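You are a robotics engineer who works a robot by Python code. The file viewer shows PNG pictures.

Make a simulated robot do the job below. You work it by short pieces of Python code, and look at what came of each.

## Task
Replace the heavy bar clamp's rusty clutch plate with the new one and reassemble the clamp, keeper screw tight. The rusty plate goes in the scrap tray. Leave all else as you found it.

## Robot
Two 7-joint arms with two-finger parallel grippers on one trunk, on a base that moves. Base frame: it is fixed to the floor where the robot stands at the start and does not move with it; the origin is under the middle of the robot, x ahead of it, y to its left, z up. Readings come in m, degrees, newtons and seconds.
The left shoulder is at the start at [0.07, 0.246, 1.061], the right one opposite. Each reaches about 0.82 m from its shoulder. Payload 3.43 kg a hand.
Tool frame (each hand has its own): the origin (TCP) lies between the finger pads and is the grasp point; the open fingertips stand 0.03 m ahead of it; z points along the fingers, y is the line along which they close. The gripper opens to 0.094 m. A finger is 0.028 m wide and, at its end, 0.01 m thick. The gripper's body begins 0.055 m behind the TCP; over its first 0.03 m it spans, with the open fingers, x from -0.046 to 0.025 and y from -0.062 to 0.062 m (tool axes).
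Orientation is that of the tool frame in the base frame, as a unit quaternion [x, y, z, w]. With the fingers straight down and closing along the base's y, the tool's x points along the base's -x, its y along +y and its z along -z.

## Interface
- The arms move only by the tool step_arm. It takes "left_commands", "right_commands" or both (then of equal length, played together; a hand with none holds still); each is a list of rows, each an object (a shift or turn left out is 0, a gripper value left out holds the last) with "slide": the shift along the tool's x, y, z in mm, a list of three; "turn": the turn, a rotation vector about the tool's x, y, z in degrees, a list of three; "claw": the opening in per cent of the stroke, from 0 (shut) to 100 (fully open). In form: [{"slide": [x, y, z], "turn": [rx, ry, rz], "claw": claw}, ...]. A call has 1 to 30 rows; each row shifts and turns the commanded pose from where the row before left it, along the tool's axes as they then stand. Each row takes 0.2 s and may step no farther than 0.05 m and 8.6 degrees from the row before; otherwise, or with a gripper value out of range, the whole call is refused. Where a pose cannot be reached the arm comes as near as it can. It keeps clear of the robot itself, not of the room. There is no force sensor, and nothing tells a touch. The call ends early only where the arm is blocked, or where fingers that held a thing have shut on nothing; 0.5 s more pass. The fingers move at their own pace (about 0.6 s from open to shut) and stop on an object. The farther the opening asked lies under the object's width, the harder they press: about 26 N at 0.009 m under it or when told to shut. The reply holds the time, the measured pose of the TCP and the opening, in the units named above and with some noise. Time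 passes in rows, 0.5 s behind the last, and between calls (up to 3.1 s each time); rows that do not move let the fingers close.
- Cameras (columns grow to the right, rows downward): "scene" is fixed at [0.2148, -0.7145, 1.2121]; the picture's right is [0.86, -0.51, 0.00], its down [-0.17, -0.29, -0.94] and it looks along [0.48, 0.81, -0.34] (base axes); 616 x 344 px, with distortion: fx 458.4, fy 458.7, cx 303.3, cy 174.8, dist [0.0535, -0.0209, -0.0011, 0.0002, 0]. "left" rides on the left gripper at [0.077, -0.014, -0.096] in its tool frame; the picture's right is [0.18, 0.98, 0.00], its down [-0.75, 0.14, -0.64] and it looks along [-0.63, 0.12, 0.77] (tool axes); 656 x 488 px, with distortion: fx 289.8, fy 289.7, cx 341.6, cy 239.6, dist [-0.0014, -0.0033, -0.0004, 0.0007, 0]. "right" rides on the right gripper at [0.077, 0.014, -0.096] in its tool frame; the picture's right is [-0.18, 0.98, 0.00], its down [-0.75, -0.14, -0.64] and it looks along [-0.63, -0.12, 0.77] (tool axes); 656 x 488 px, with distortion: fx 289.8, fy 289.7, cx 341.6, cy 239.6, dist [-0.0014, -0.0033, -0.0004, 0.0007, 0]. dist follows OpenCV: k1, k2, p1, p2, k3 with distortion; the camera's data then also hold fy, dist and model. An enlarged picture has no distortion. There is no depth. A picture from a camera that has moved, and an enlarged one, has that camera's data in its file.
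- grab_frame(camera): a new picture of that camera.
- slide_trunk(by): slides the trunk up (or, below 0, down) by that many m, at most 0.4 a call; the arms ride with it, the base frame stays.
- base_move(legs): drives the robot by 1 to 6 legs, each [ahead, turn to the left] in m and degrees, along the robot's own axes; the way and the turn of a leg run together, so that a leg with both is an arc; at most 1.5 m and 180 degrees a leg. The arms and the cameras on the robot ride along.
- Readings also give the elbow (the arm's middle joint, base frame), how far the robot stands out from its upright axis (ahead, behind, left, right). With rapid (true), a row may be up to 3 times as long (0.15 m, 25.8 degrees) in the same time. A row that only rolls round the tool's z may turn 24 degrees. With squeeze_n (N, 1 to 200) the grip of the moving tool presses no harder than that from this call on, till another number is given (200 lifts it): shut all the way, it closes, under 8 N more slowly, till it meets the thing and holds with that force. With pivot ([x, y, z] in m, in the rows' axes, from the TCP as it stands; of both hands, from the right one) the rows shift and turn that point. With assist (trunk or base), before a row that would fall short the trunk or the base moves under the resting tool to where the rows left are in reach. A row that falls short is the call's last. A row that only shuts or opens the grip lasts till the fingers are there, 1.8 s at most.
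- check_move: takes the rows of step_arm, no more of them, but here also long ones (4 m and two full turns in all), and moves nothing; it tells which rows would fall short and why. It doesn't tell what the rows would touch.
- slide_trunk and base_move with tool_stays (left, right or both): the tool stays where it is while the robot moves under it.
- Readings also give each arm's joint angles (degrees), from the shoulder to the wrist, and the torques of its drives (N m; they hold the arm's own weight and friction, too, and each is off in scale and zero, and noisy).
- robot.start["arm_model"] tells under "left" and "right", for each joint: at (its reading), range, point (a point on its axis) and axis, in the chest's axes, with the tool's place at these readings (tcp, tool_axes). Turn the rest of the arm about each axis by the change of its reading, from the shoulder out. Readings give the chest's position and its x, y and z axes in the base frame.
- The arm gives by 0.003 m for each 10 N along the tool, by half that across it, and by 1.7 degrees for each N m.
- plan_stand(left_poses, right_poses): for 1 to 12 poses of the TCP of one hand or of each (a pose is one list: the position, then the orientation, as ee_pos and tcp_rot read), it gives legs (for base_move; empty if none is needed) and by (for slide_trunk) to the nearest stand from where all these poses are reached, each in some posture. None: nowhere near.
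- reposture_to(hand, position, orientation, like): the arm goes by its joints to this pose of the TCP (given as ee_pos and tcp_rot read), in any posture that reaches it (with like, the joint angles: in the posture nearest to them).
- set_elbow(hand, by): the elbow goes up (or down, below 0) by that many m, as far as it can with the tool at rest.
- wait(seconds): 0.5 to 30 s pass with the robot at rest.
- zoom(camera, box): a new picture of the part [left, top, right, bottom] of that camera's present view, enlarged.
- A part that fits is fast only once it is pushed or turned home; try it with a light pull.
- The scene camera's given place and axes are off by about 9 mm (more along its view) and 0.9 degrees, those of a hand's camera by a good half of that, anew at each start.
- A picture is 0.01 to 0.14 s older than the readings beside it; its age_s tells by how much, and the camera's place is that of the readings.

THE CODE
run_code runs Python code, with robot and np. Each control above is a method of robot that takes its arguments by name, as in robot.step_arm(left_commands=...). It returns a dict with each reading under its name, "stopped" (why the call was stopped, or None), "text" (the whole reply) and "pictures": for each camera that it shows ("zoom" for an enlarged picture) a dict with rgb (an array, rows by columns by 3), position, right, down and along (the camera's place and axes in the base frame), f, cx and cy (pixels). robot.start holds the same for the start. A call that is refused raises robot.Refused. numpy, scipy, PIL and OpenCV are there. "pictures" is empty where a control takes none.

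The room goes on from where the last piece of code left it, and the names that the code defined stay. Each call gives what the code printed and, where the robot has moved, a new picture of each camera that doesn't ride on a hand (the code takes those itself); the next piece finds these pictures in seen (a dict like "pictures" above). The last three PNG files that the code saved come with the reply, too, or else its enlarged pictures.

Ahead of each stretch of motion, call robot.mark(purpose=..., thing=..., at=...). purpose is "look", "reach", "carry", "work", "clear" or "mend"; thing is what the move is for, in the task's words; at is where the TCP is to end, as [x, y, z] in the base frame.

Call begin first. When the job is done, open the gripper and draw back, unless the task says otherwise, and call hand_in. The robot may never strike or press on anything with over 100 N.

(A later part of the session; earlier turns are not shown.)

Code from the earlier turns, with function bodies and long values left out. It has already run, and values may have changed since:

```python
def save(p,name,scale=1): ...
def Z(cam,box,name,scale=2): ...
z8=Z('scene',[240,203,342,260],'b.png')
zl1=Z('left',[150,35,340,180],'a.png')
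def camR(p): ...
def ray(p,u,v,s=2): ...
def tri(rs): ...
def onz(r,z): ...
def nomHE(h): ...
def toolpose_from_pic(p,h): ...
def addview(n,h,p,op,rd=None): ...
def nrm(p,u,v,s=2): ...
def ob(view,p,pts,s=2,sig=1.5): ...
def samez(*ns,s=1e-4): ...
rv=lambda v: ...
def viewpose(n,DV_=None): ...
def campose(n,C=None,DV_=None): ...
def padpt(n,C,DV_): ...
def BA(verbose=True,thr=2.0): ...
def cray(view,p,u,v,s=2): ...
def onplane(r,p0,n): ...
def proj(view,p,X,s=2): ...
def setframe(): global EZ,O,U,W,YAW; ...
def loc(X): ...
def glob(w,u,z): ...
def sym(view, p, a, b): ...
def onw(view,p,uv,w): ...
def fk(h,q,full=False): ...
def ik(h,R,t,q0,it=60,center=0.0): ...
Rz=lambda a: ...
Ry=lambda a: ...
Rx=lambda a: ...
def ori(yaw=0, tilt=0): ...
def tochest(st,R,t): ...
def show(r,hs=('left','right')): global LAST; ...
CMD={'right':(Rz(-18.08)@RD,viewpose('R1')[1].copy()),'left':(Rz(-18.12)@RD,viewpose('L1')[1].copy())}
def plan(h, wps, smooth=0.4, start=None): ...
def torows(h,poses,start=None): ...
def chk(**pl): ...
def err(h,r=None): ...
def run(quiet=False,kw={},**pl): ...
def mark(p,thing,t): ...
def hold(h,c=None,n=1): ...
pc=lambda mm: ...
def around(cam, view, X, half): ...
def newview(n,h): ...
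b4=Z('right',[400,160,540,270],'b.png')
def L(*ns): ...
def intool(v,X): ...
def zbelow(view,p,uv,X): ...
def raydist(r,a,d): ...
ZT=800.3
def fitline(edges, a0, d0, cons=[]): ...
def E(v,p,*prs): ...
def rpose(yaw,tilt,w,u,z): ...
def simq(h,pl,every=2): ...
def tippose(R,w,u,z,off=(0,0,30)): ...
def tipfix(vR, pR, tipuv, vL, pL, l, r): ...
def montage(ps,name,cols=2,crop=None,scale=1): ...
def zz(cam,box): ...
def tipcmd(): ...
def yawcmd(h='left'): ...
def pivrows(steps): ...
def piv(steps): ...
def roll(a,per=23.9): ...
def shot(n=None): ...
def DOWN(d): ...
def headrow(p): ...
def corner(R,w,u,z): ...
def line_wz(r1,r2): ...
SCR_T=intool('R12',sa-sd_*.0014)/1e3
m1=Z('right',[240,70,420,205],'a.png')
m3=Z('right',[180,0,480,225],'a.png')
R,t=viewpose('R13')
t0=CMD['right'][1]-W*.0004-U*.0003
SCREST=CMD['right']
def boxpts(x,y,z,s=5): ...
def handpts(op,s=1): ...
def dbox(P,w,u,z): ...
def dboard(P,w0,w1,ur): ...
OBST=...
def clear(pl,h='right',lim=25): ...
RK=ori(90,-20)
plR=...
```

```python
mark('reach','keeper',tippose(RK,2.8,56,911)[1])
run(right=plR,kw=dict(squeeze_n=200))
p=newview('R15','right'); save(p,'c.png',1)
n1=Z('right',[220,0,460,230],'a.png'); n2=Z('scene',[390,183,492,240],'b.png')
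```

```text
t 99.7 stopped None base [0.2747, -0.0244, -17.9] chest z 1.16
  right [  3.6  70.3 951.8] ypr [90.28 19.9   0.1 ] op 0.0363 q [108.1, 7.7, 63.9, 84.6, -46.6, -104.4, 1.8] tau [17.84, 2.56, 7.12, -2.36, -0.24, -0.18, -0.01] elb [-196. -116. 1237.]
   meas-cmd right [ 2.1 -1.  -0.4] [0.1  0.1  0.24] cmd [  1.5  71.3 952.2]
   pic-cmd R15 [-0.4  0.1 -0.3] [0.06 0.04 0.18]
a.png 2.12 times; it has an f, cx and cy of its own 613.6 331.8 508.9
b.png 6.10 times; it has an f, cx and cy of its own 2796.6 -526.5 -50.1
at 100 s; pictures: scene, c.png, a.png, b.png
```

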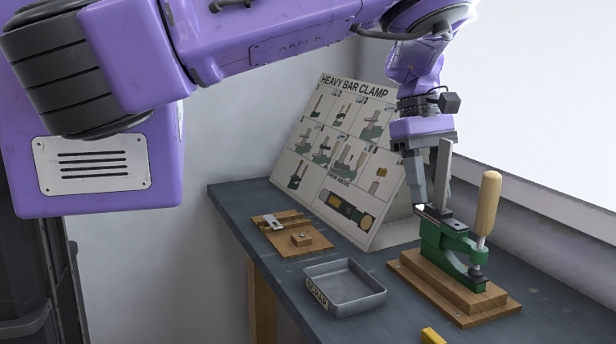

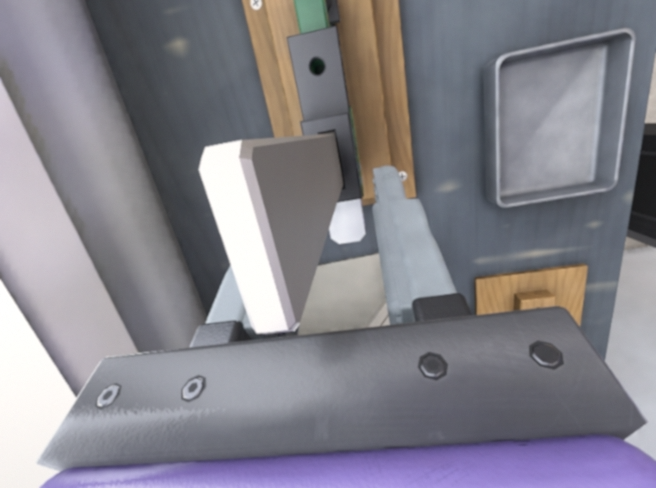

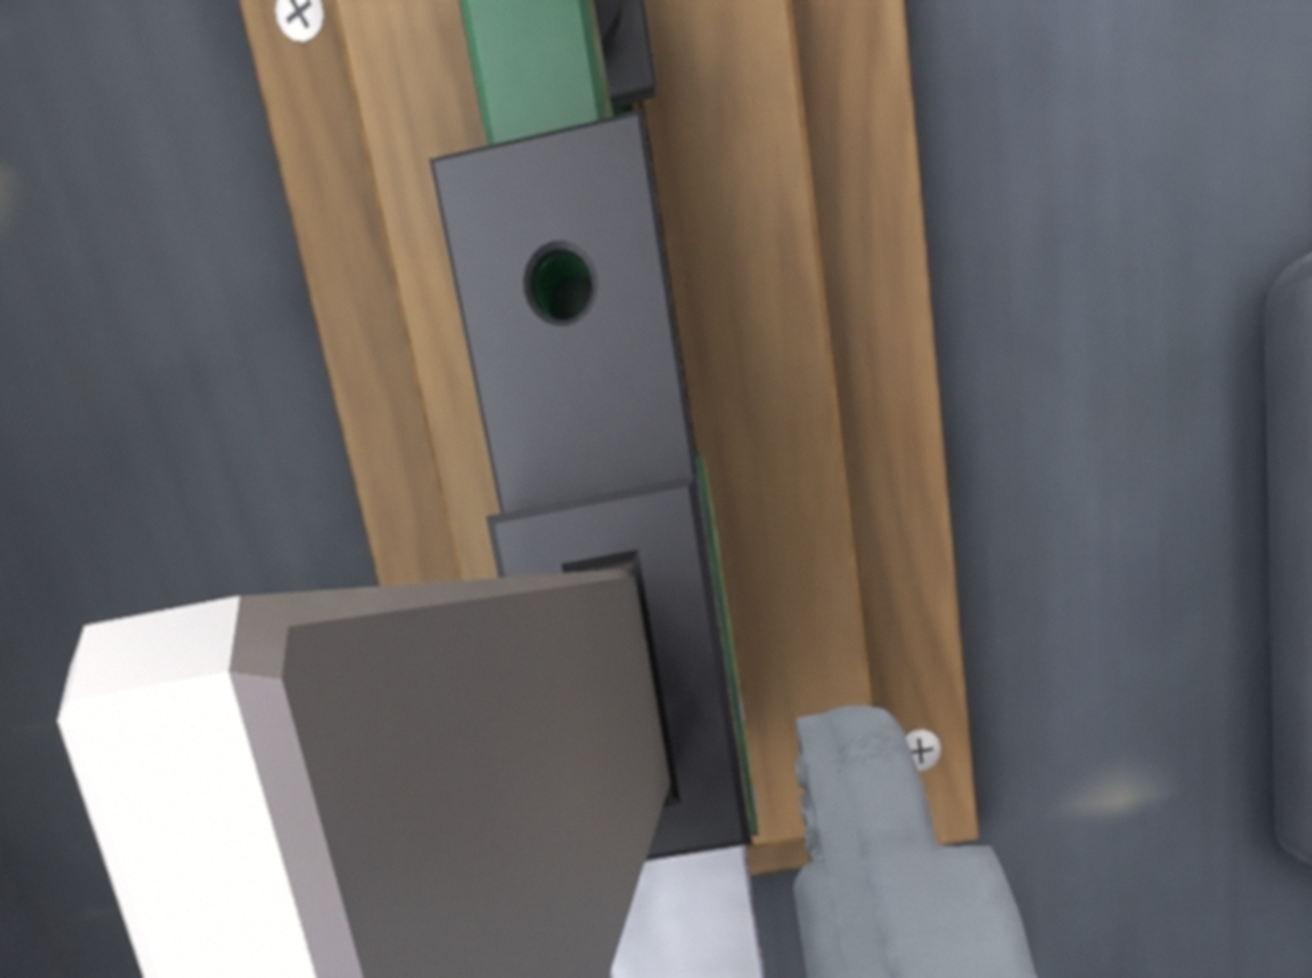

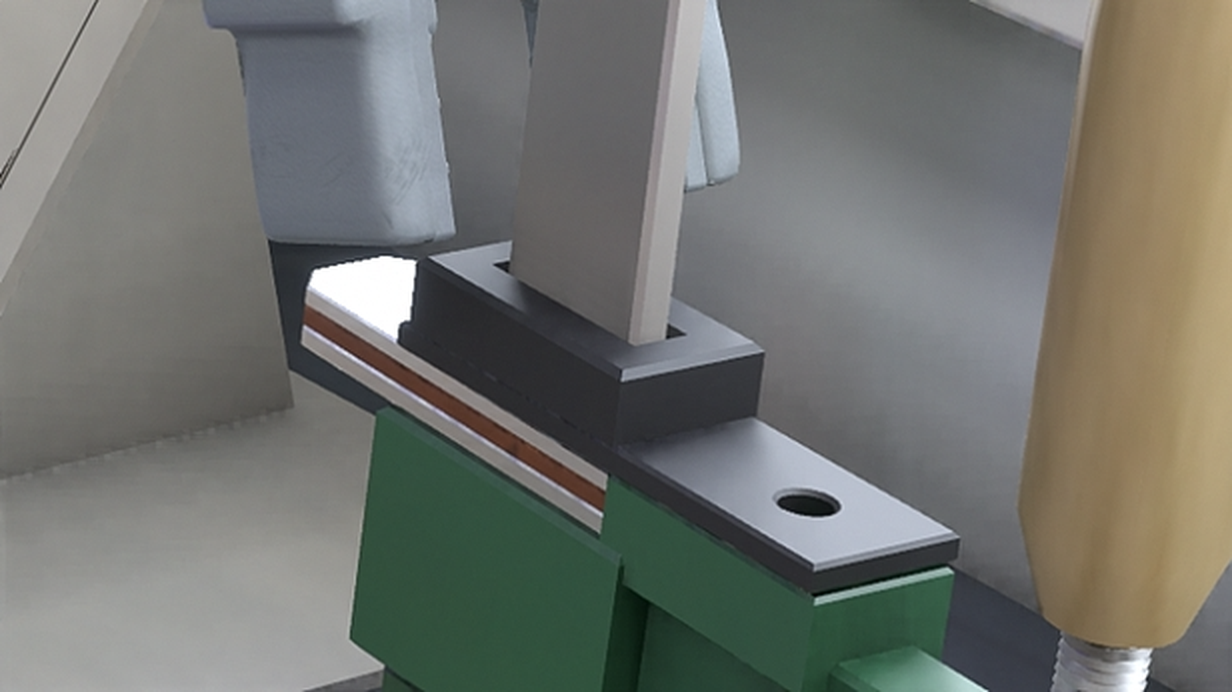

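```python
n3=Z('scene',[395,100,497,157],'a.png'); n4=Z('right',[170,120,450,340],'b.png')
```

```text
a.png 6.09 times; it has an f, cx and cy of its own 2792.7 -554.9 453.1
b.png 2.22 times; it has an f, cx and cy of its own 642.2 398.5 265.4
at 100 s; pictures: a.png, b.png
```

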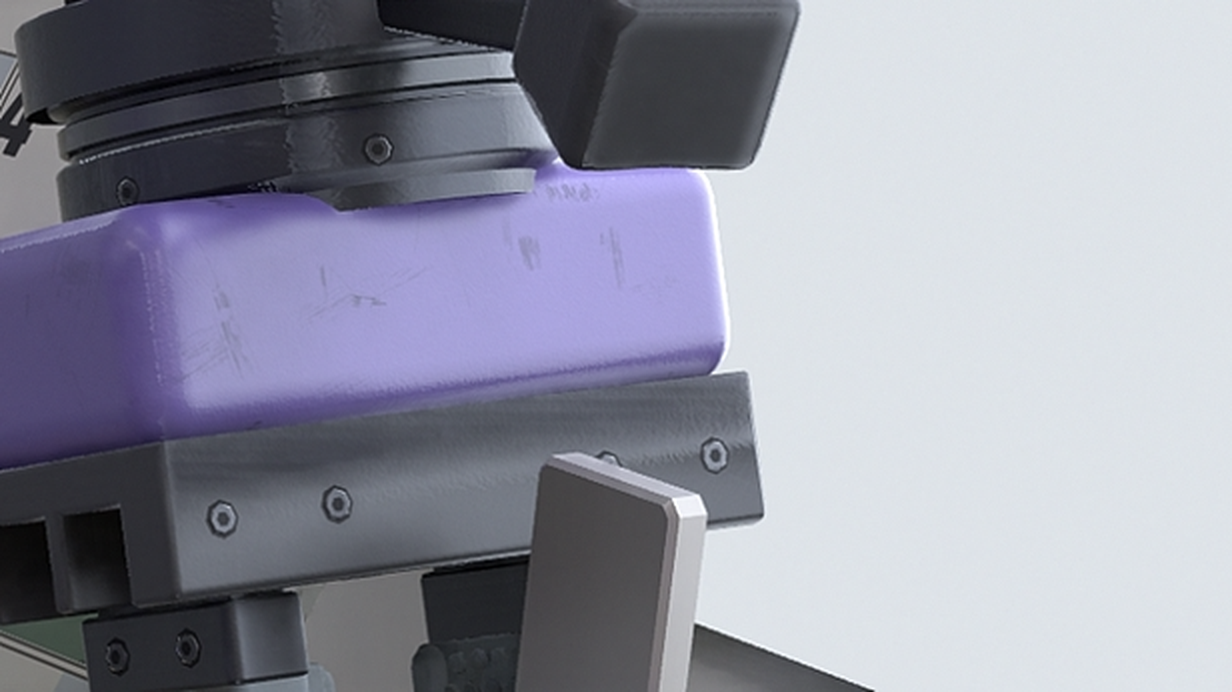

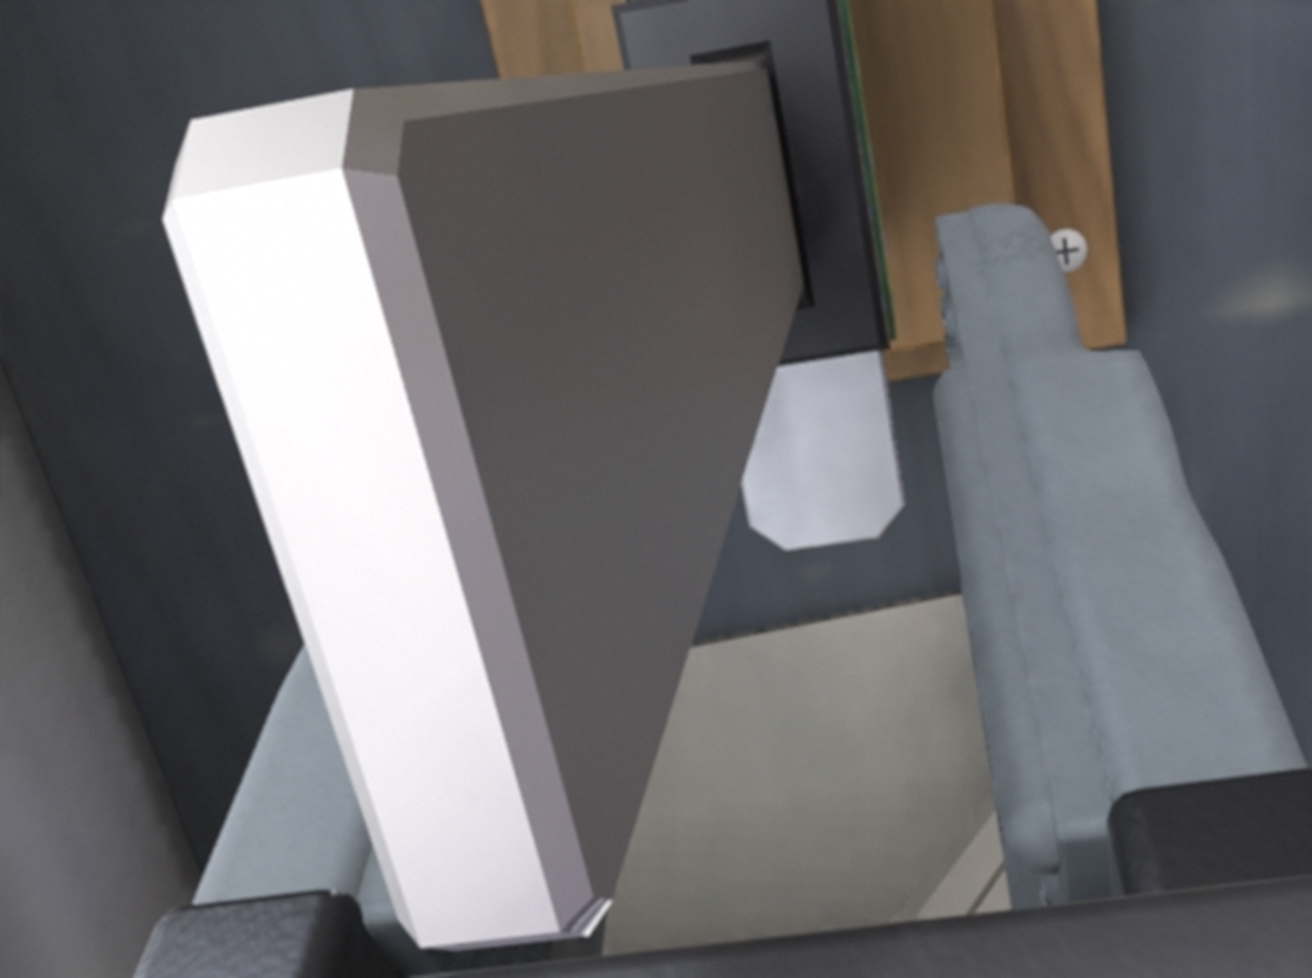

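```python
ob('R15',n1,{'khole':(560,282),'kfFR2':(642,110,2),'kfBR2':(430,159,2),'kbFR2':(695,480,2),'kbBR2':(487,516,2),'ssBR':(299,12),'ssL':(921,749),'@R15:++':(796,717,2.5)})
ob('R15',n4,dict(btFR=(342,168,4),btBR=(177,199,4),btFL=(560,933,4),btBL=(420,946,4),bsFR=(354,89,4),bsBR=(190,121,4)))
ob('S',n3,dict(btFR=(672,497),btBR=(697,494),btFL=(553,455),btBL=(577,452),bsFR=(680,515),bsBR=(706,512)))
ob('S',n2,{'kfBR2':(959,538,2),'kbBR2':(764,353,2),'@R15:++':(456,236,2.5)})
BA(False); L('btFR','btBR','btFL','btBL','bsFR','bsBR','khole','kfFR2','kfBR2','kbFR2','kbBR2','kbFL2')
def tipc(v): R,t=viewpose(v); return loc(t+R[:,2]*.03)
print('tip',tipc('R15'),'cmd',loc(CMD['right'][1]+CMD['right'][0][:,2]*.03))
print('tab',[loc(onz(cray('R15',n4,*uv),.9058)) for uv in[(904,506),(879,538),(788,550),(750,526),(880,352)]])
```

```text
rms 0.43713512095766377 cost 79.0672058123153
  big R1 bd4R [-2.2 -1.6]
S [-2.42  1.17 14.56] [ 0.33  0.35 -0.46] +- [0.73 0.73 0.68] [0.05 0.06 0.05]
left [-3.27  4.76  1.41] [-0.78  0.55 -0.2 ] +- [0.26 0.23 0.44] [0.08 0.08 0.07]
right [-3.37  1.43  8.38] [-0.01  0.23  0.38] +- [0.19 0.16 0.38] [0.07 0.06 0.05]
pad [-0.24  0.81 -0.11] [] +- [0.06 0.05 0.34] []
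L0 [-0.28 -0.17  0.24] [-0.05  0.03 -0.03]
R0 [-0.14 -0.2  -0.42] [ 0.01 -0.01 -0.03]
R1 [ 0.34 -0.16 -0.52] [-0.12  0.1  -0.08]
L1 [0.59 0.09 0.25] [ 0.09 -0.04 -0.01]
R2 [ 0.08  0.04 -0.48] [ 0.06  0.19 -0.03]
R3 [ 0.53 -0.3   0.34] [-0.   -0.05 -0.03]
R4 [ 0.26 -0.38 -0.09] [-0.03  0.01 -0.02]
R7 [0.31 0.49 0.06] [ 0.06 -0.05  0.01]
L2 [-0.45  0.07  0.22] [-0.03 -0.03 -0.09]
L3 [-0.08  0.82  0.44] [ 0.05 -0.01  0.08]
R9 [ 0.27 -0.11 -0.39] [-0.04  0.02  0.03]
L4 [-1.14 -0.93 -0.1 ] [-0.06  0.06  0.03]
R10 [-0.75 -0.36 -0.18] [-0.09  0.02  0.04]
R12 [-0.3   0.47 -0.52] [ 0.    0.   -0.01]
R13 [-0.14  0.47  0.34] [0.03 0.01 0.05]
R15 [0.76 0.11 0.87] [-0.01 -0.03  0.03]
btFR [   0.3   32.  1030.2]
btBR [   4.4   32.  1030.2]
btFL [   0.4   53.4 1030.2]
btBL [   4.6   53.5 1030.1]
bsFR [   0.3   30.3 1028.4]
bsBR [   4.5   30.3 1028.3]
khole [  2.4   0.5 909.2]
kfFR2 [ -9.1 -13.4 908.5]
kfBR2 [ 13.8 -13.4 908.5]
kbFR2 [ -8.8  22.6 918.4]
kbBR2 [ 13.9  22.4 918.3]
kbFL2 [ -8.8  62.5 918.9]
tip [  3.2  60.8 924.5] cmd [  1.5  61.  924. ]
tab [array([ -7.5,  85.6, 905.8]), array([ -3.7,  89.4, 905.8]), array([  8.2,  89.2, 905.8]), array([ 12.4,  85.2, 905.8]), array([ -7.5,  65.5, 905.8])]
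at 100 s; pictures: none, as the robot has not moved
```

```python
RK=ori(89.8,-20); KG=tippose(RK,0.9,56.2,910.5)
run(right=plan('right',[(*KG,35)]))
run(right=hold('right',0,1))
p=newview('R16','right'); o1=zz('right',[230,0,470,230]); o2=zz('scene',[390,183,492,240])
mark('carry','keeper',KG[1]+EZ*.14)
run(right=plan('right',[(None,KG[1]+EZ*.02,35)]))
p=newview('R17','right'); o3=zz('right',[230,0,470,230]); o4=zz('scene',[390,183,492,240])
montage([o1,o2,o3,o4],'a.png')
```

```text
t 100.9 stopped None base [0.2747, -0.0244, -17.9] chest z 1.16
  right [  3.2  66.8 939.3] ypr [89.8  19.91  0.18] op 0.0363 q [107.0, 8.0, 62.9, 84.7, -48.1, -102.9, 1.6] tau [17.93, 2.15, 7.38, -3.02, -0.06, -0.17, 0.07] elb [-194. -117. 1236.]
   meas-cmd right [2.3 0.4 0.6] [ 0.09  0.17 -0.06] cmd [  0.9  66.5 938.7]
t 101.4 stopped None base [0.2747, -0.0244, -17.9] chest z 1.16
  right [  3.4  66.8 939.1] ypr [89.8  19.91  0.18] op 0.0227 q [106.9, 8.0, 62.9, 84.6, -48.1, -102.9, 1.5] tau [18.22, 1.14, 7.35, -2.71, -0.12, -0.27, 0.01] elb [-192. -117. 1234.]
   meas-cmd right [2.5 0.3 0.4] [ 0.09  0.17 -0.06] cmd [  0.9  66.5 938.7]
   pic-cmd R16 [ 1.  -1.3  1. ] [ 0.    0.05 -0.07]
t 103.0 stopped None base [0.2747, -0.0244, -17.9] chest z 1.1606
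  right [  2.7  66.1 959.3] ypr [89.8  19.75  0.19] op 0.0227 q [108.5, 8.5, 64.2, 84.8, -45.9, -105.3, 2.0] tau [18.54, 1.25, 7.4, -2.98, -0.35, -0.25, 0.02] elb [-199. -117. 1240.]
   meas-cmd right [ 1.7 -0.4  0.6] [ 0.25  0.18 -0.07] cmd [  0.9  66.5 958.7]
   pic-cmd R17 [ 3.3 -0.2  0.9] [-0.02  0.11 -0.14]
at 103 s; pictures: scene, a.png
```

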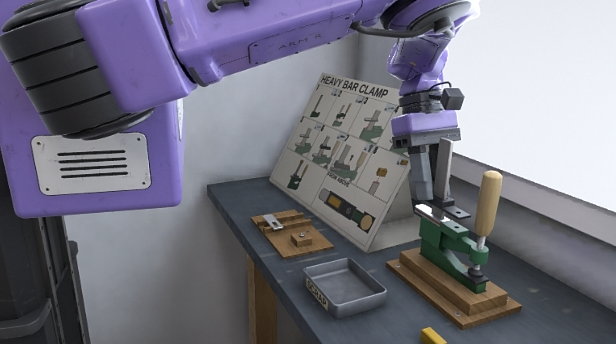

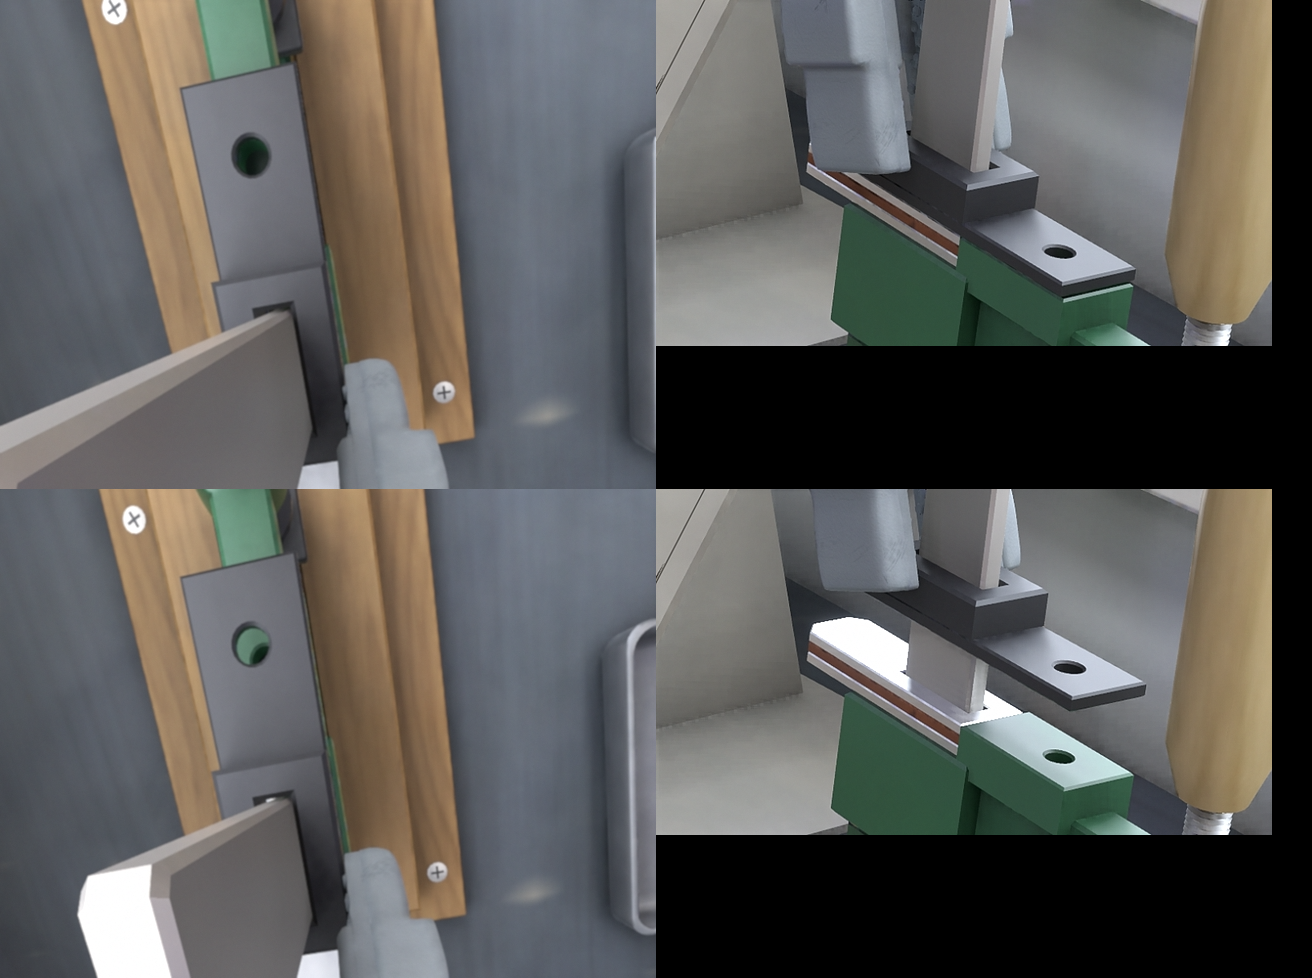

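```python
run(right=plan('right',[(None,KG[1]+EZ*.132,80)]))
p=newview('R18','right'); o5=Z('right',[230,20,450,230],'a.png'); o6=Z('scene',[400,108,502,165],'b.png'); o7=Z('scene',[400,188,502,245],'c.png')
KREST=(RK,KG[1]+W*(-.171)+U*(-.101)+EZ*(ZT-905.8+0.6)/1e3)
plR=plan('right',[(None,KG[1]+EZ*.135-W*.06-U*.015,150),(None,KREST[1]+EZ*.08,220),(None,KREST[1]+EZ*.012,160),(None,KREST[1],30)])
chk(right=plR); clear(plR); simq('right',plR,3)
```

```text
t 105.3 stopped None base [0.2747, -0.0244, -17.9] chest z 1.1605
  right [   3.9   65.4 1071. ] ypr [89.8  19.91  0.18] op 0.0227 q [120.3, 9.3, 67.6, 82.8, -30.4, -116.8, 2.4] tau [18.24, 2.41, 6.97, -4.38, -0.1, -0.38, 0.0] elb [-220. -117. 1301.]
   meas-cmd right [ 2.9 -1.1  0.3] [ 0.09  0.17 -0.06] cmd [   0.9   66.5 1070.7]
   pic-cmd R18 [ 0.6 -1.1  1.1] [-0.05 -0.01 -0.19]
a.png 2.32 times; it has an f, cx and cy of its own 672.5 332.1 511.0
b.png 6.10 times; it has an f, cx and cy of its own 2796.6 -586.3 405.2
c.png 6.10 times; it has an f, cx and cy of its own 2796.6 -586.5 -80.5
14 rows: every row is in reach
clearance {('bar', 'tips'): (9.9, 1), ('tray', 'tips'): (21.0, 12), ('table', 'tips'): (0.5, 13), ('tray', 'fing'): (18.8, 13), ('table', 'fing'): (24.0, 13)}
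0 [ 121.   11.   68.   86.  -30. -116.    3.] 0.0 elb [-222. -122. 1300.] tcp [  -6.   65. 1071.]
3 [ 125.   21.   66.  106.  -34. -111.   10.] 0.0 elb [-250. -171. 1310.] tcp [ -75.   39. 1050.]
6 [ 119.   33.   59.  125.  -52. -102.   14.] 0.0 elb [-266. -226. 1270.] tcp [-138.  -10.  960.]
9 [108.  37.  52. 129. -71. -95.  18.] 0.0 elb [-262. -244. 1219.] tcp [-170.  -34.  870.]
12 [103.  35.  50. 126. -77. -92.  18.] 0.0 elb [-252. -239. 1197.] tcp [-170.  -34.  835.]
13 [103.  35.  50. 126. -78. -92.  18.] 0.0 elb [-252. -238. 1196.] tcp [-170.  -34.  834.]
at 105 s; pictures: scene, a.png, b.png, c.png
```

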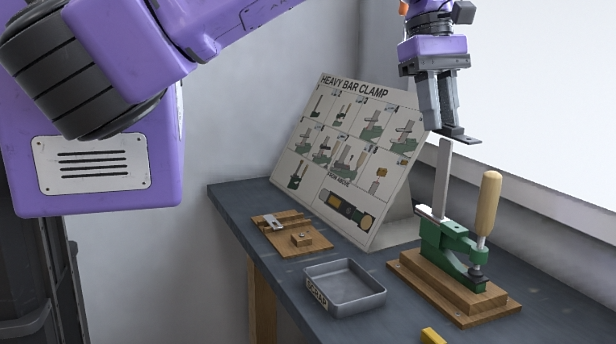

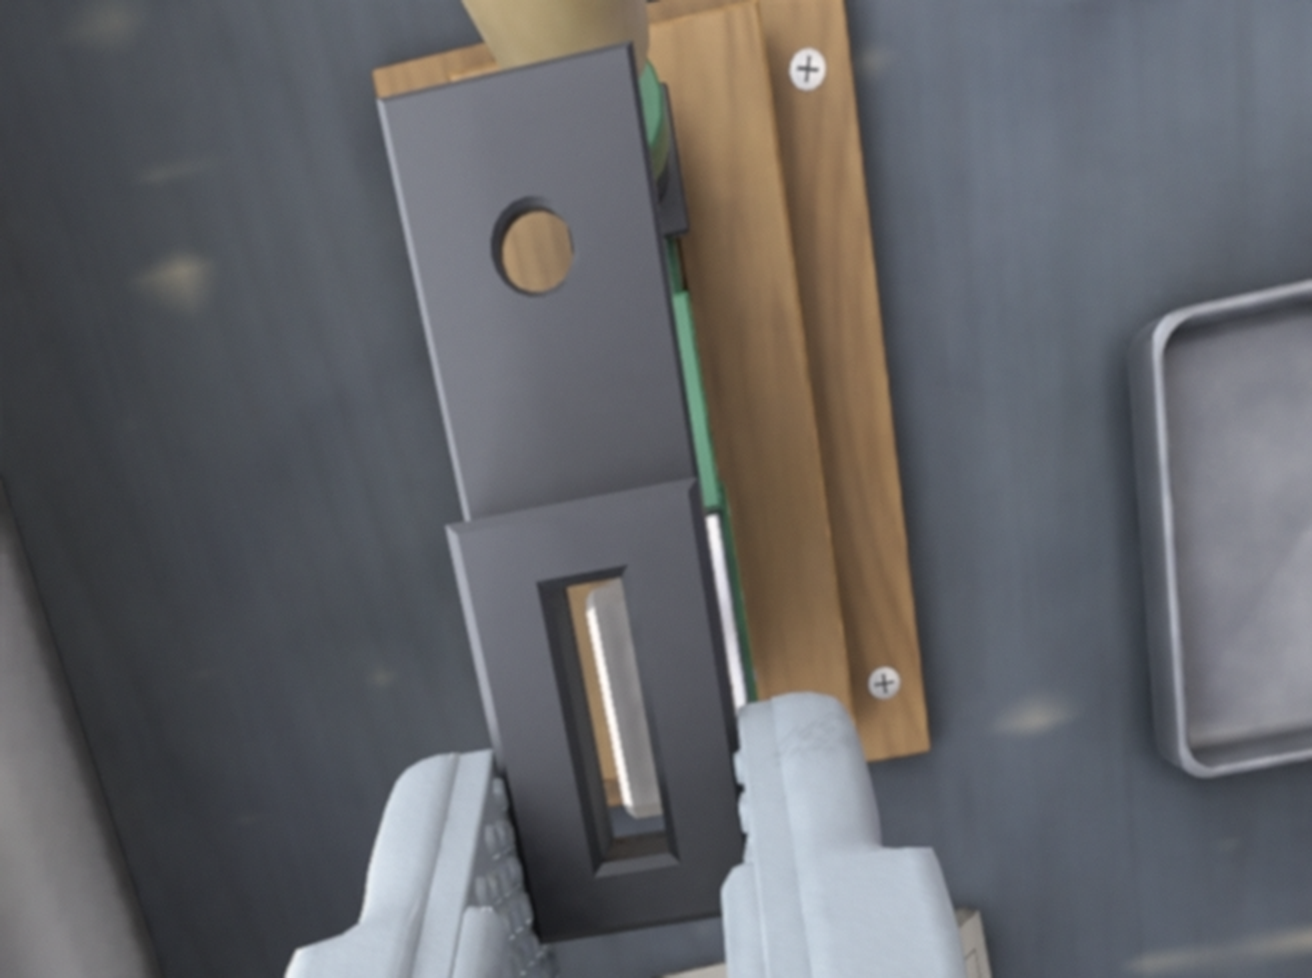

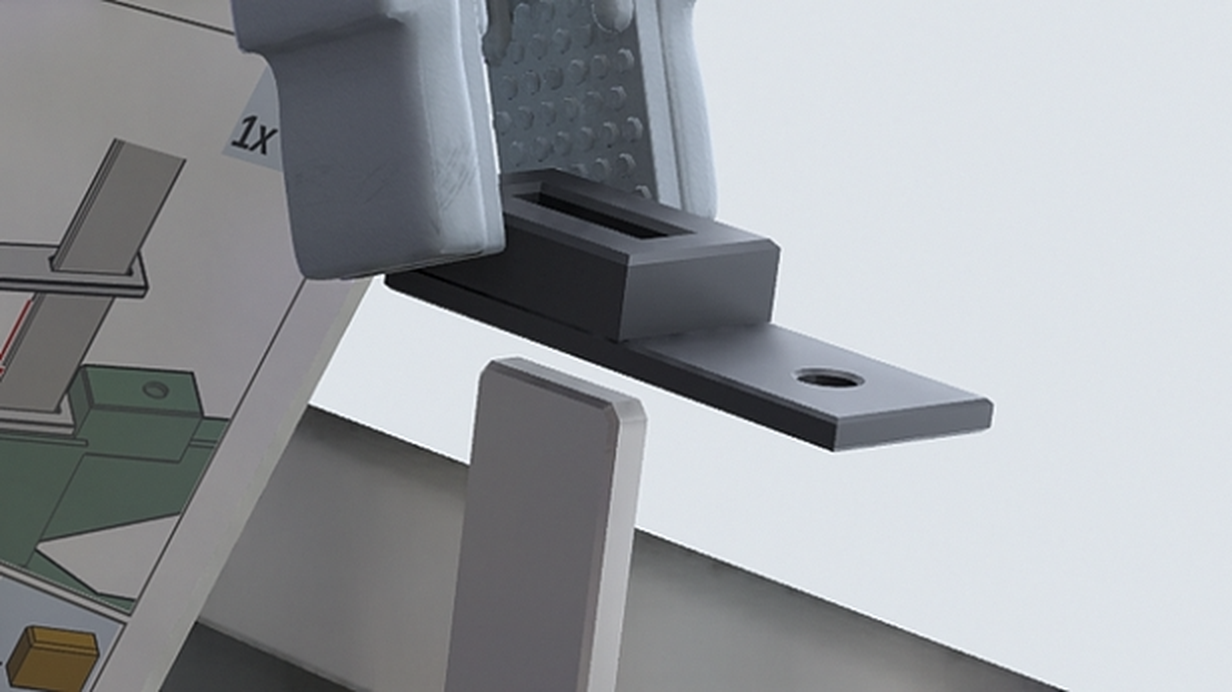

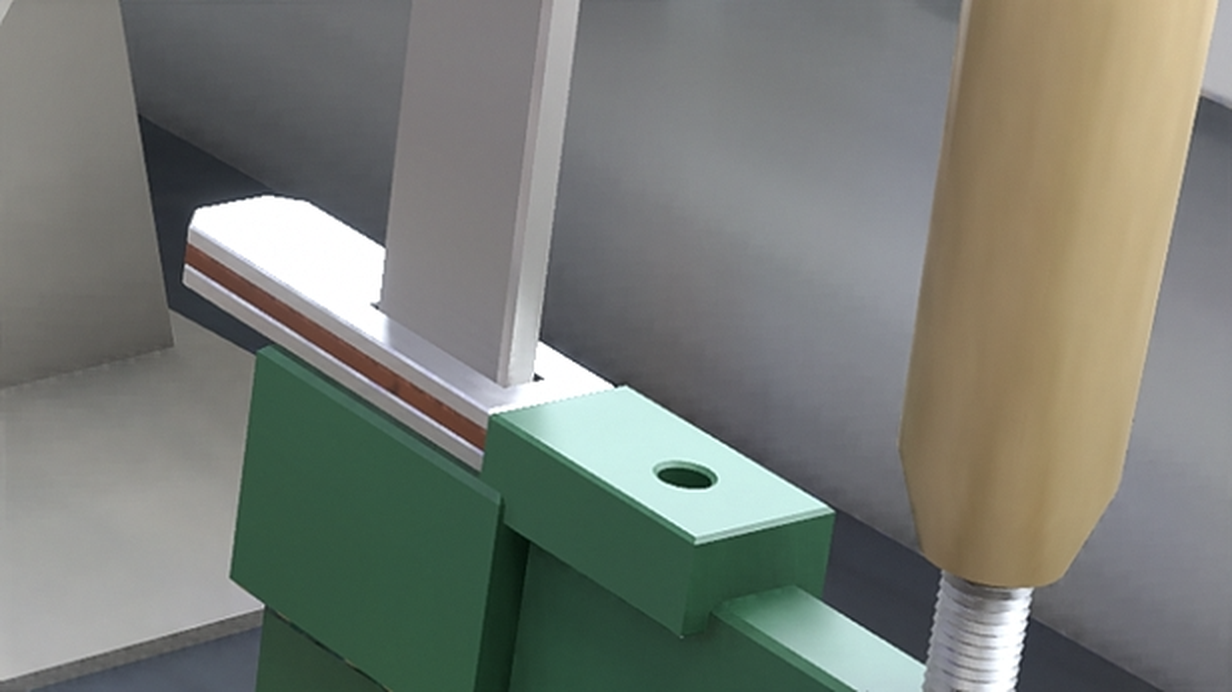

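```python
KTOP=CMD['right']
mark('carry','keeper',KREST[1])
run(right=plR)
p=newview('R19','right'); q1=zz('right',[230,20,450,230])
mark('clear','keeper',KREST[1]+EZ*.04)
run(right=hold('right',pc(32),1))
q2=zz('right',[230,20,450,230]); montage([q1,q2,p],'a.png')
RP=ori(89.9,0)
plR=plan('right',[(None,KREST[1]+EZ*.045,120),(*tippose(ori(90,-10),-80,92,925),220),(*tippose(ori(90,-2),0.8,98,928),150),(*tippose(RP,0.8,86,912),40)])
chk(right=plR); clear(plR+[(*tippose(RP,2.4,85,903.5),pc(32))]); simq('right',plR,4)
```

```text
t 108.4 stopped None base [0.2747, -0.0244, -17.9] chest z 1.1578
  right [-169.2  -35.1  833.6] ypr [89.75 19.97 -0.08] op 0.0227 q [102.9, 34.6, 50.3, 125.8, -77.0, -92.5, 18.0] tau [13.08, -0.3, 6.23, 0.68, 0.03, -0.2, 0.05] elb [-250. -237. 1196.]
   meas-cmd right [ 0.9 -0.6 -0.2] [ 0.03 -0.07 -0.02] cmd [-170.1  -34.5  833.8]
   pic-cmd R19 [ 1.5 -1.6  1.3] [-0.    0.07 -0.22]
t 108.9 stopped None base [0.2747, -0.0244, -17.9] chest z 1.1578
  right [-169.2  -35.   833.2] ypr [89.86 20.16  0.1 ] op 0.0325 q [102.9, 34.4, 50.3, 125.7, -77.0, -92.5, 18.1] tau [14.05, -0.13, 6.47, 1.15, -0.11, -0.14, 0.05] elb [-250. -237. 1196.]
   meas-cmd right [ 0.8 -0.5 -0.6] [-0.16  0.09  0.03] cmd [-170.1  -34.5  833.8]
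14 rows: every row is in reach
clearance {('tray', 'tips'): (21.2, 0), ('table', 'tips'): (6.2, 0), ('tray', 'fing'): (20.8, 0), ('bar', 'body'): (7.0, 14), ('board', 'body'): (22.6, 10), ('bar', 'cam'): (8.0, 14), ('bar', 'tips'): (20.7, 13), ('jaw', 'tips'): (9.1, 14), ('bar', 'fing'): (20.7, 13), ('bar', 'flange'): (9.5, 14)}
0 [104.  35.  50. 127. -77. -93.  18.] 0.0 elb [-253. -239. 1200.] tcp [-170.  -34.  840.]
4 [110.  28.  61. 121. -59. -95.  15.] 0.0 elb [-238. -208. 1237.] tcp [-129.   26.  914.]
8 [105.  18.  71.  97. -50. -95.   2.] 0.0 elb [-207. -160. 1227.] tcp [-33.  98. 956.]
12 [100.  19.  73.  90. -52. -92.  -6.] 0.0 elb [-205. -168. 1203.] tcp [  1.  87. 944.]
13 [100.  19.  73.  90. -53. -92.  -6.] 0.0 elb [-206. -169. 1202.] tcp [  1.  86. 942.]
at 109 s; pictures: scene, a.png
```

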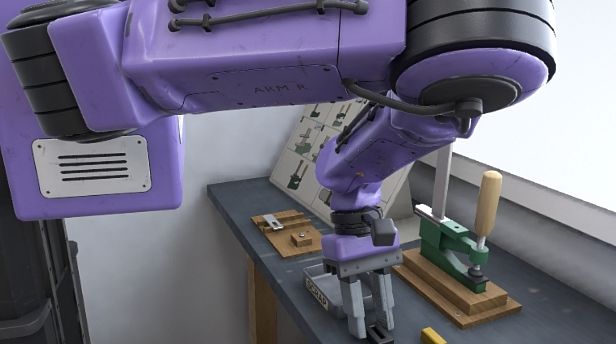

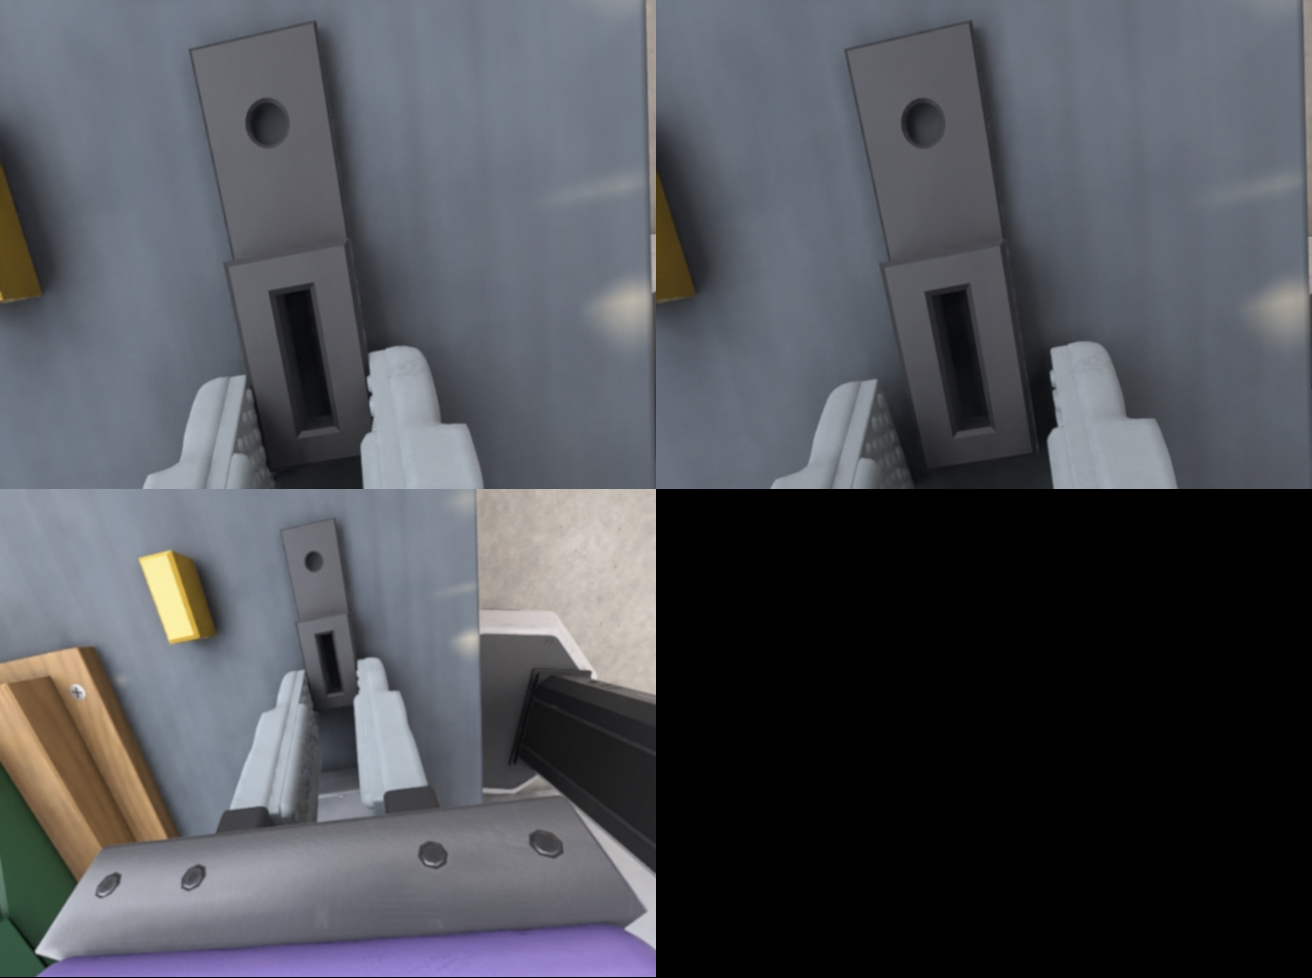

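```python
plR=plan('right',[(None,KREST[1]+EZ*.045,120),(*tippose(ori(90,-10),-80,92,925),220),(*tippose(ori(90,-2),0.8,98,928),150,pc(28)),(*tippose(RP,0.8,85,910),40)])
mark('reach','top clutch plate',tippose(RP,2.4,84,903.6)[1])
run(right=plR)
p=newview('R20','right'); r1=Z('right',[230,0,470,220],'a.png'); r2=Z('scene',[385,183,487,240],'b.png'); r3=Z('scene',[390,105,522,180],'c.png')
```

```text
t 112.2 stopped None base [0.2747, -0.0244, -17.9] chest z 1.1606
  right [  1.7  85.1 939.6] ypr [90.1   0.15 -0.17] op 0.0284 q [100.1, 19.2, 73.2, 89.7, -53.2, -91.5, -6.8] tau [17.97, 0.86, 8.41, -1.3, -0.04, 0.09, -0.04] elb [-207. -171. 1206.]
   meas-cmd right [ 0.9  0.1 -0.4] [-0.15 -0.17  0.2 ] cmd [  0.8  85.  940. ]
   pic-cmd R20 [1.3 0.4 1.9] [-0.19 -0.32  0.14]
a.png 2.21 times; it has an f, cx and cy of its own 641.4 309.7 532.1
b.png 6.10 times; it has an f, cx and cy of its own 2796.6 -496.3 -50.1
c.png 4.64 times; it has an f, cx and cy of its own 2126.1 -393.8 322.2
at 112 s; pictures: scene, a.png, b.png, c.png
```

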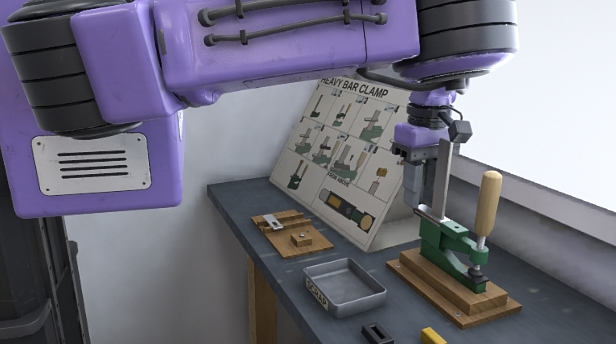

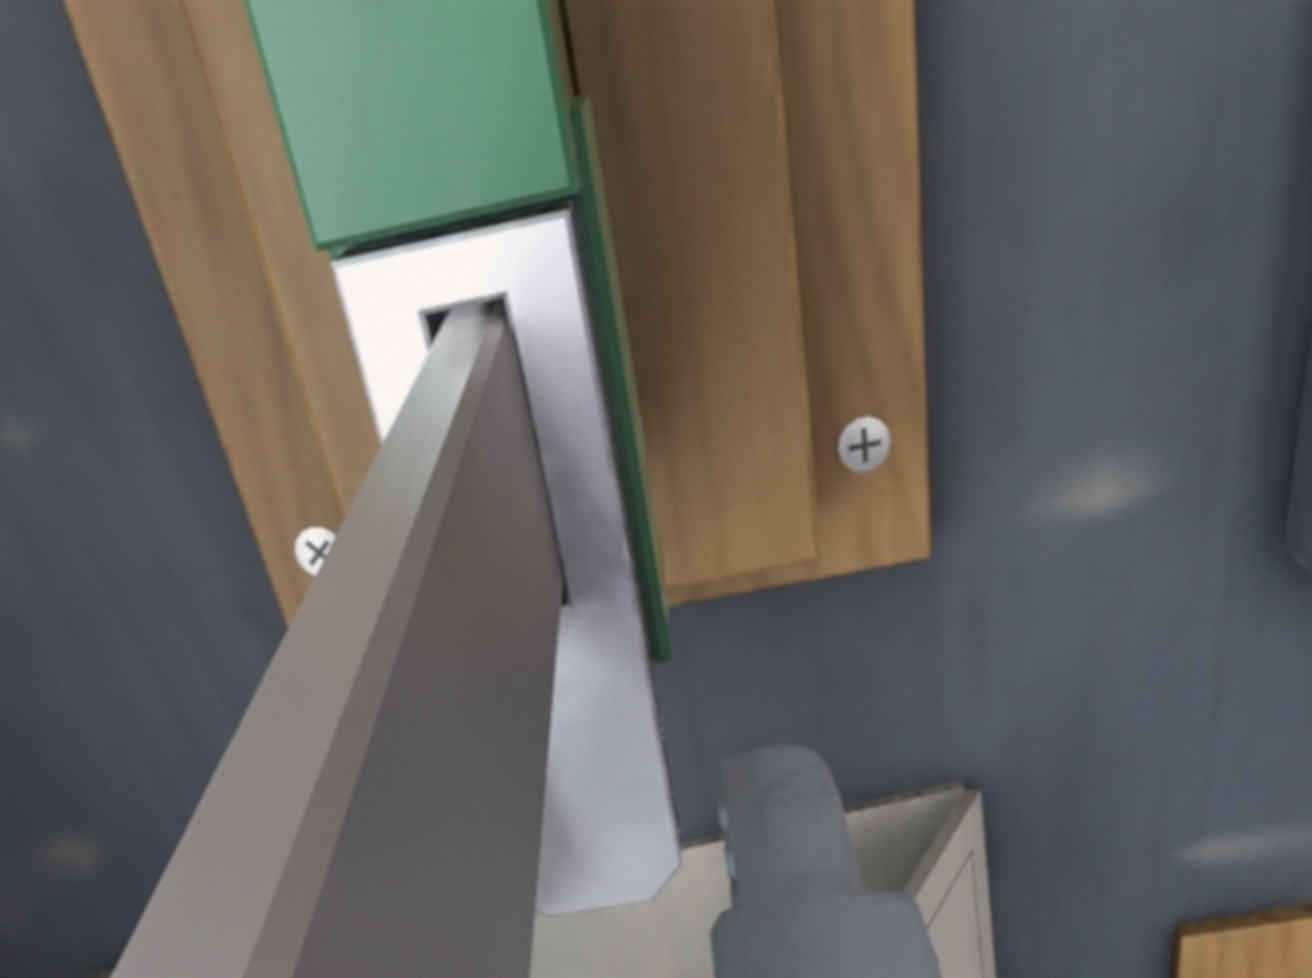

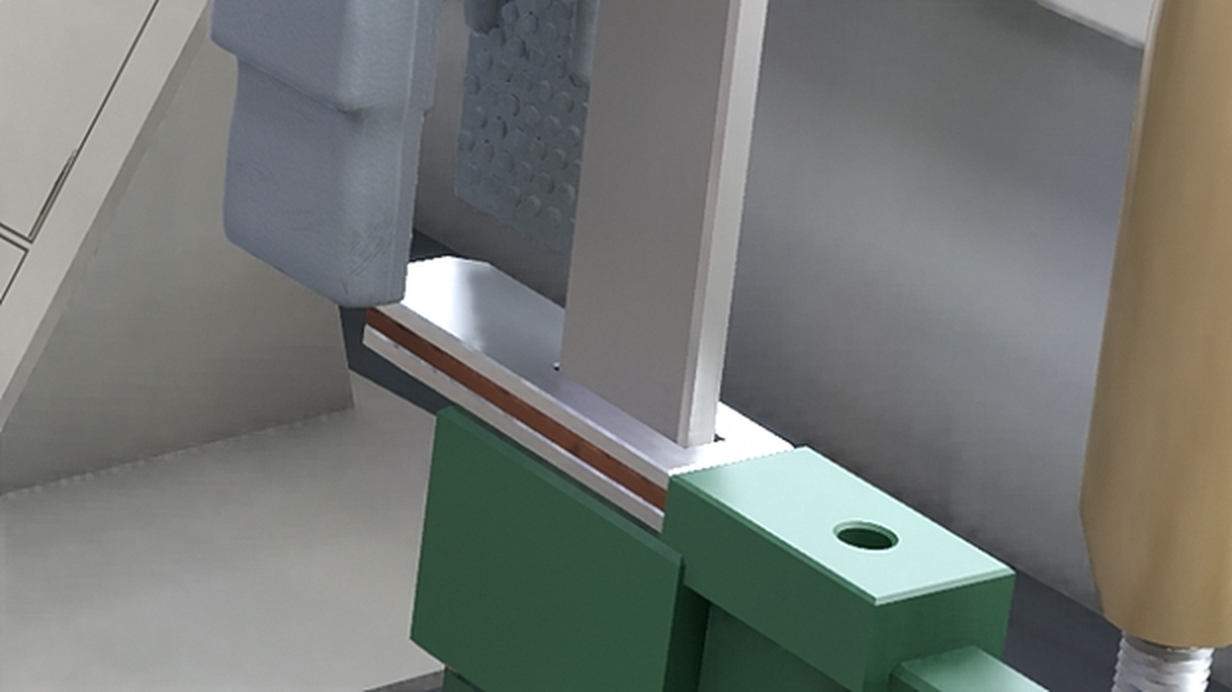

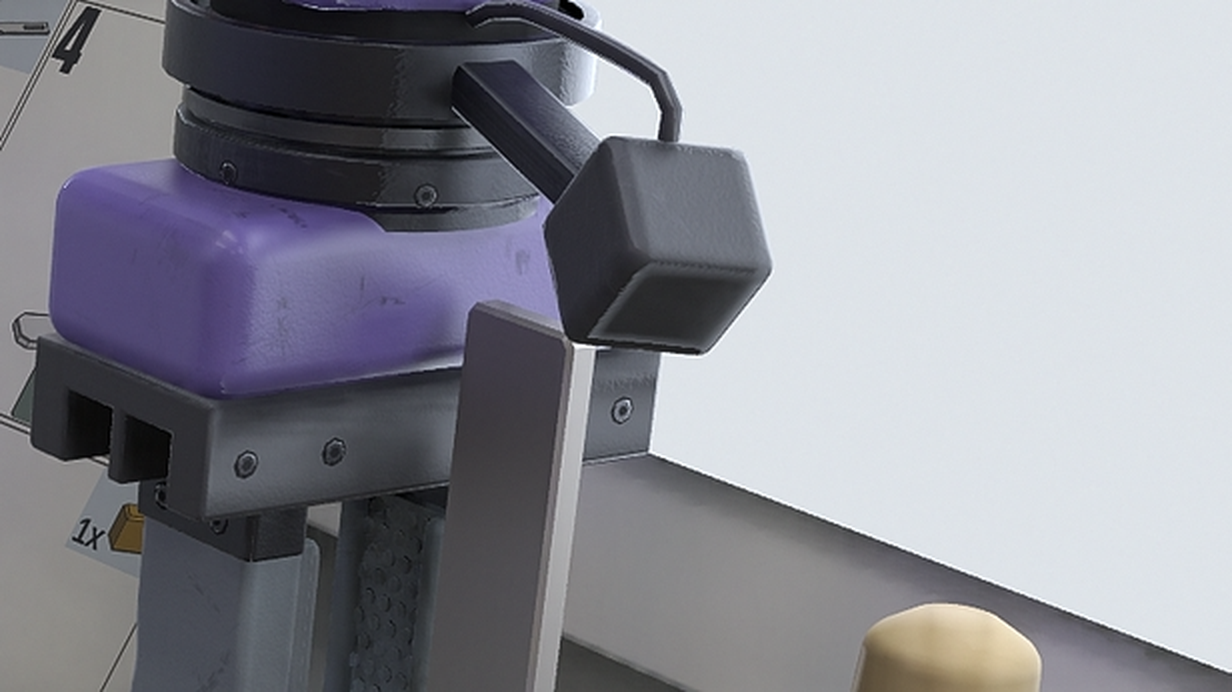

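```python
ob('R20',r1,{'ssL':(864,444),'ssBL':(318,551),'bdR':(972,851),'jawFLt':(671,659,2),'p1FL':(682,862,2.5),'@R20:++':(720,758,2.5)})
ob('S',r2,{'@R20:++':(403,302,2),'@R20:--':(453,197,2)})
import io,contextlib
def BAq(*vs):
    b=io.StringIO()
    with contextlib.redirect_stdout(b): BA(False)
    for l in b.getvalue().split('\n'):
        if l.startswith(('rms','  big','pad')+tuple(v+' ' for v in vs)): print(l)
BAq('R20'); L('p1FL','p3FL','p3FR')
print('tip',tipc('R20'),'cmd',loc(CMD['right'][1]+CMD['right'][0][:,2]*.03))
for uv in[(187,228),(186,244),(184,264),(182,285),(300,318),(300,339),(300,359),(486,433),(484,453),(482,473)]: print(uv,onw('S',o7,uv,-7.5))
print([loc(onz(cray('R20',r1,*uv),.9054)) for uv in[(571,208),(330,262),(421,311),(508,291),(571,604)]],[loc(onz(cray('R20',r1,*uv),.906)) for uv in[(682,862),(653,901),(549,914)]])
```

```text
rms 0.43877258964597354 cost 81.58516226169998
  big R1 bd4R [-2.2 -1.6]
pad [-0.26  0.81 -0.08] [] +- [0.06 0.05 0.34] []
R20 [-0.26 -0.2  -0.32] [ 0.03  0.09 -0.  ]
p1FL [ -7.5  85.1 906.1]
p3FL [ -7.1  85.5 897.4]
p3FR [ -7.5  24.4 896.4]
tip [  1.8  84.9 910.4] cmd [  0.8  85.  910. ]
(187, 228) [ -7.5  85.2 905.9]
(186, 244) [ -7.5  85.1 903.6]
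(184, 264) [ -7.5  85.1 900.6]
(182, 285) [ -7.5  85.1 897.5]
(300, 318) [ -7.5  61.  902.7]
(300, 339) [ -7.5  60.5 899.8]
(300, 359) [ -7.5  60.1 897.1]
(486, 433) [ -7.5  24.4 902. ]
(484, 453) [ -7.5  24.3 899.2]
(482, 473) [ -7.5  24.3 896.5]
[array([ -8.1,  24.1, 905.4]), array([ 12.1,  24. , 905.4]), array([  5.8,  28.8, 905.4]), array([ -1.7,  28.7, 905.4]), array([ -1.4,  55.2, 905.4])] [array([ -7.5,  85. , 906. ]), array([ -3.5,  89.4, 906. ]), array([  8.3,  88.9, 906. ])]
at 112 s; pictures: none, as the robot has not moved
```

```python
P1G=tippose(RP,1.3,84,903.6)
run(right=plan('right',[(*P1G,15)]))
p=newview('R21','right'); s1=zz('right',[230,0,470,220]); s2=Z('scene',[395,192,446,221],'a.png')
run(right=hold('right',0,1),kw=dict(squeeze_n=12))
s3=zz('right',[230,0,470,220]); s4=Z('scene',[395,192,446,221],'b.png'); montage([s1,s3],'c.png')
```

```text
t 113.6 stopped None base [0.2747, -0.0244, -17.9] chest z 1.1606
  right [  3.3  84.  934. ] ypr [90.1   0.15 -0.17] op 0.0284 q [99.6, 19.1, 72.8, 89.3, -53.9, -90.9, -7.3] tau [17.91, 0.6, 8.51, -1.43, 0.08, 0.04, -0.02] elb [-206. -168. 1199.]
   meas-cmd right [2.  0.  0.4] [-0.15 -0.17  0.2 ] cmd [  1.3  84.  933.6]
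   pic-cmd R21 [ 1.7 -0.4  0.6] [-0.25 -0.26  0.18]
a.png 11.95 times; it has an f, cx and cy of its own 5477.1 -1086.8 -204.6
t 114.4 stopped None base [0.2747, -0.0244, -17.9] chest z 1.1606
  right [  2.9  84.4 933.6] ypr [90.1   0.15 -0.17] op 0.0193 q [99.6, 19.1, 72.7, 89.4, -53.9, -90.8, -7.2] tau [18.25, 0.13, 8.35, -1.44, 0.05, -0.02, 0.04] elb [-206. -168. 1199.]
   meas-cmd right [ 1.6  0.4 -0. ] [-0.15 -0.17  0.2 ] cmd [  1.3  84.  933.6]
b.png 11.95 times; it has an f, cx and cy of its own 5477.1 -1086.8 -204.6
at 114 s; pictures: scene, a.png, b.png, c.png
```

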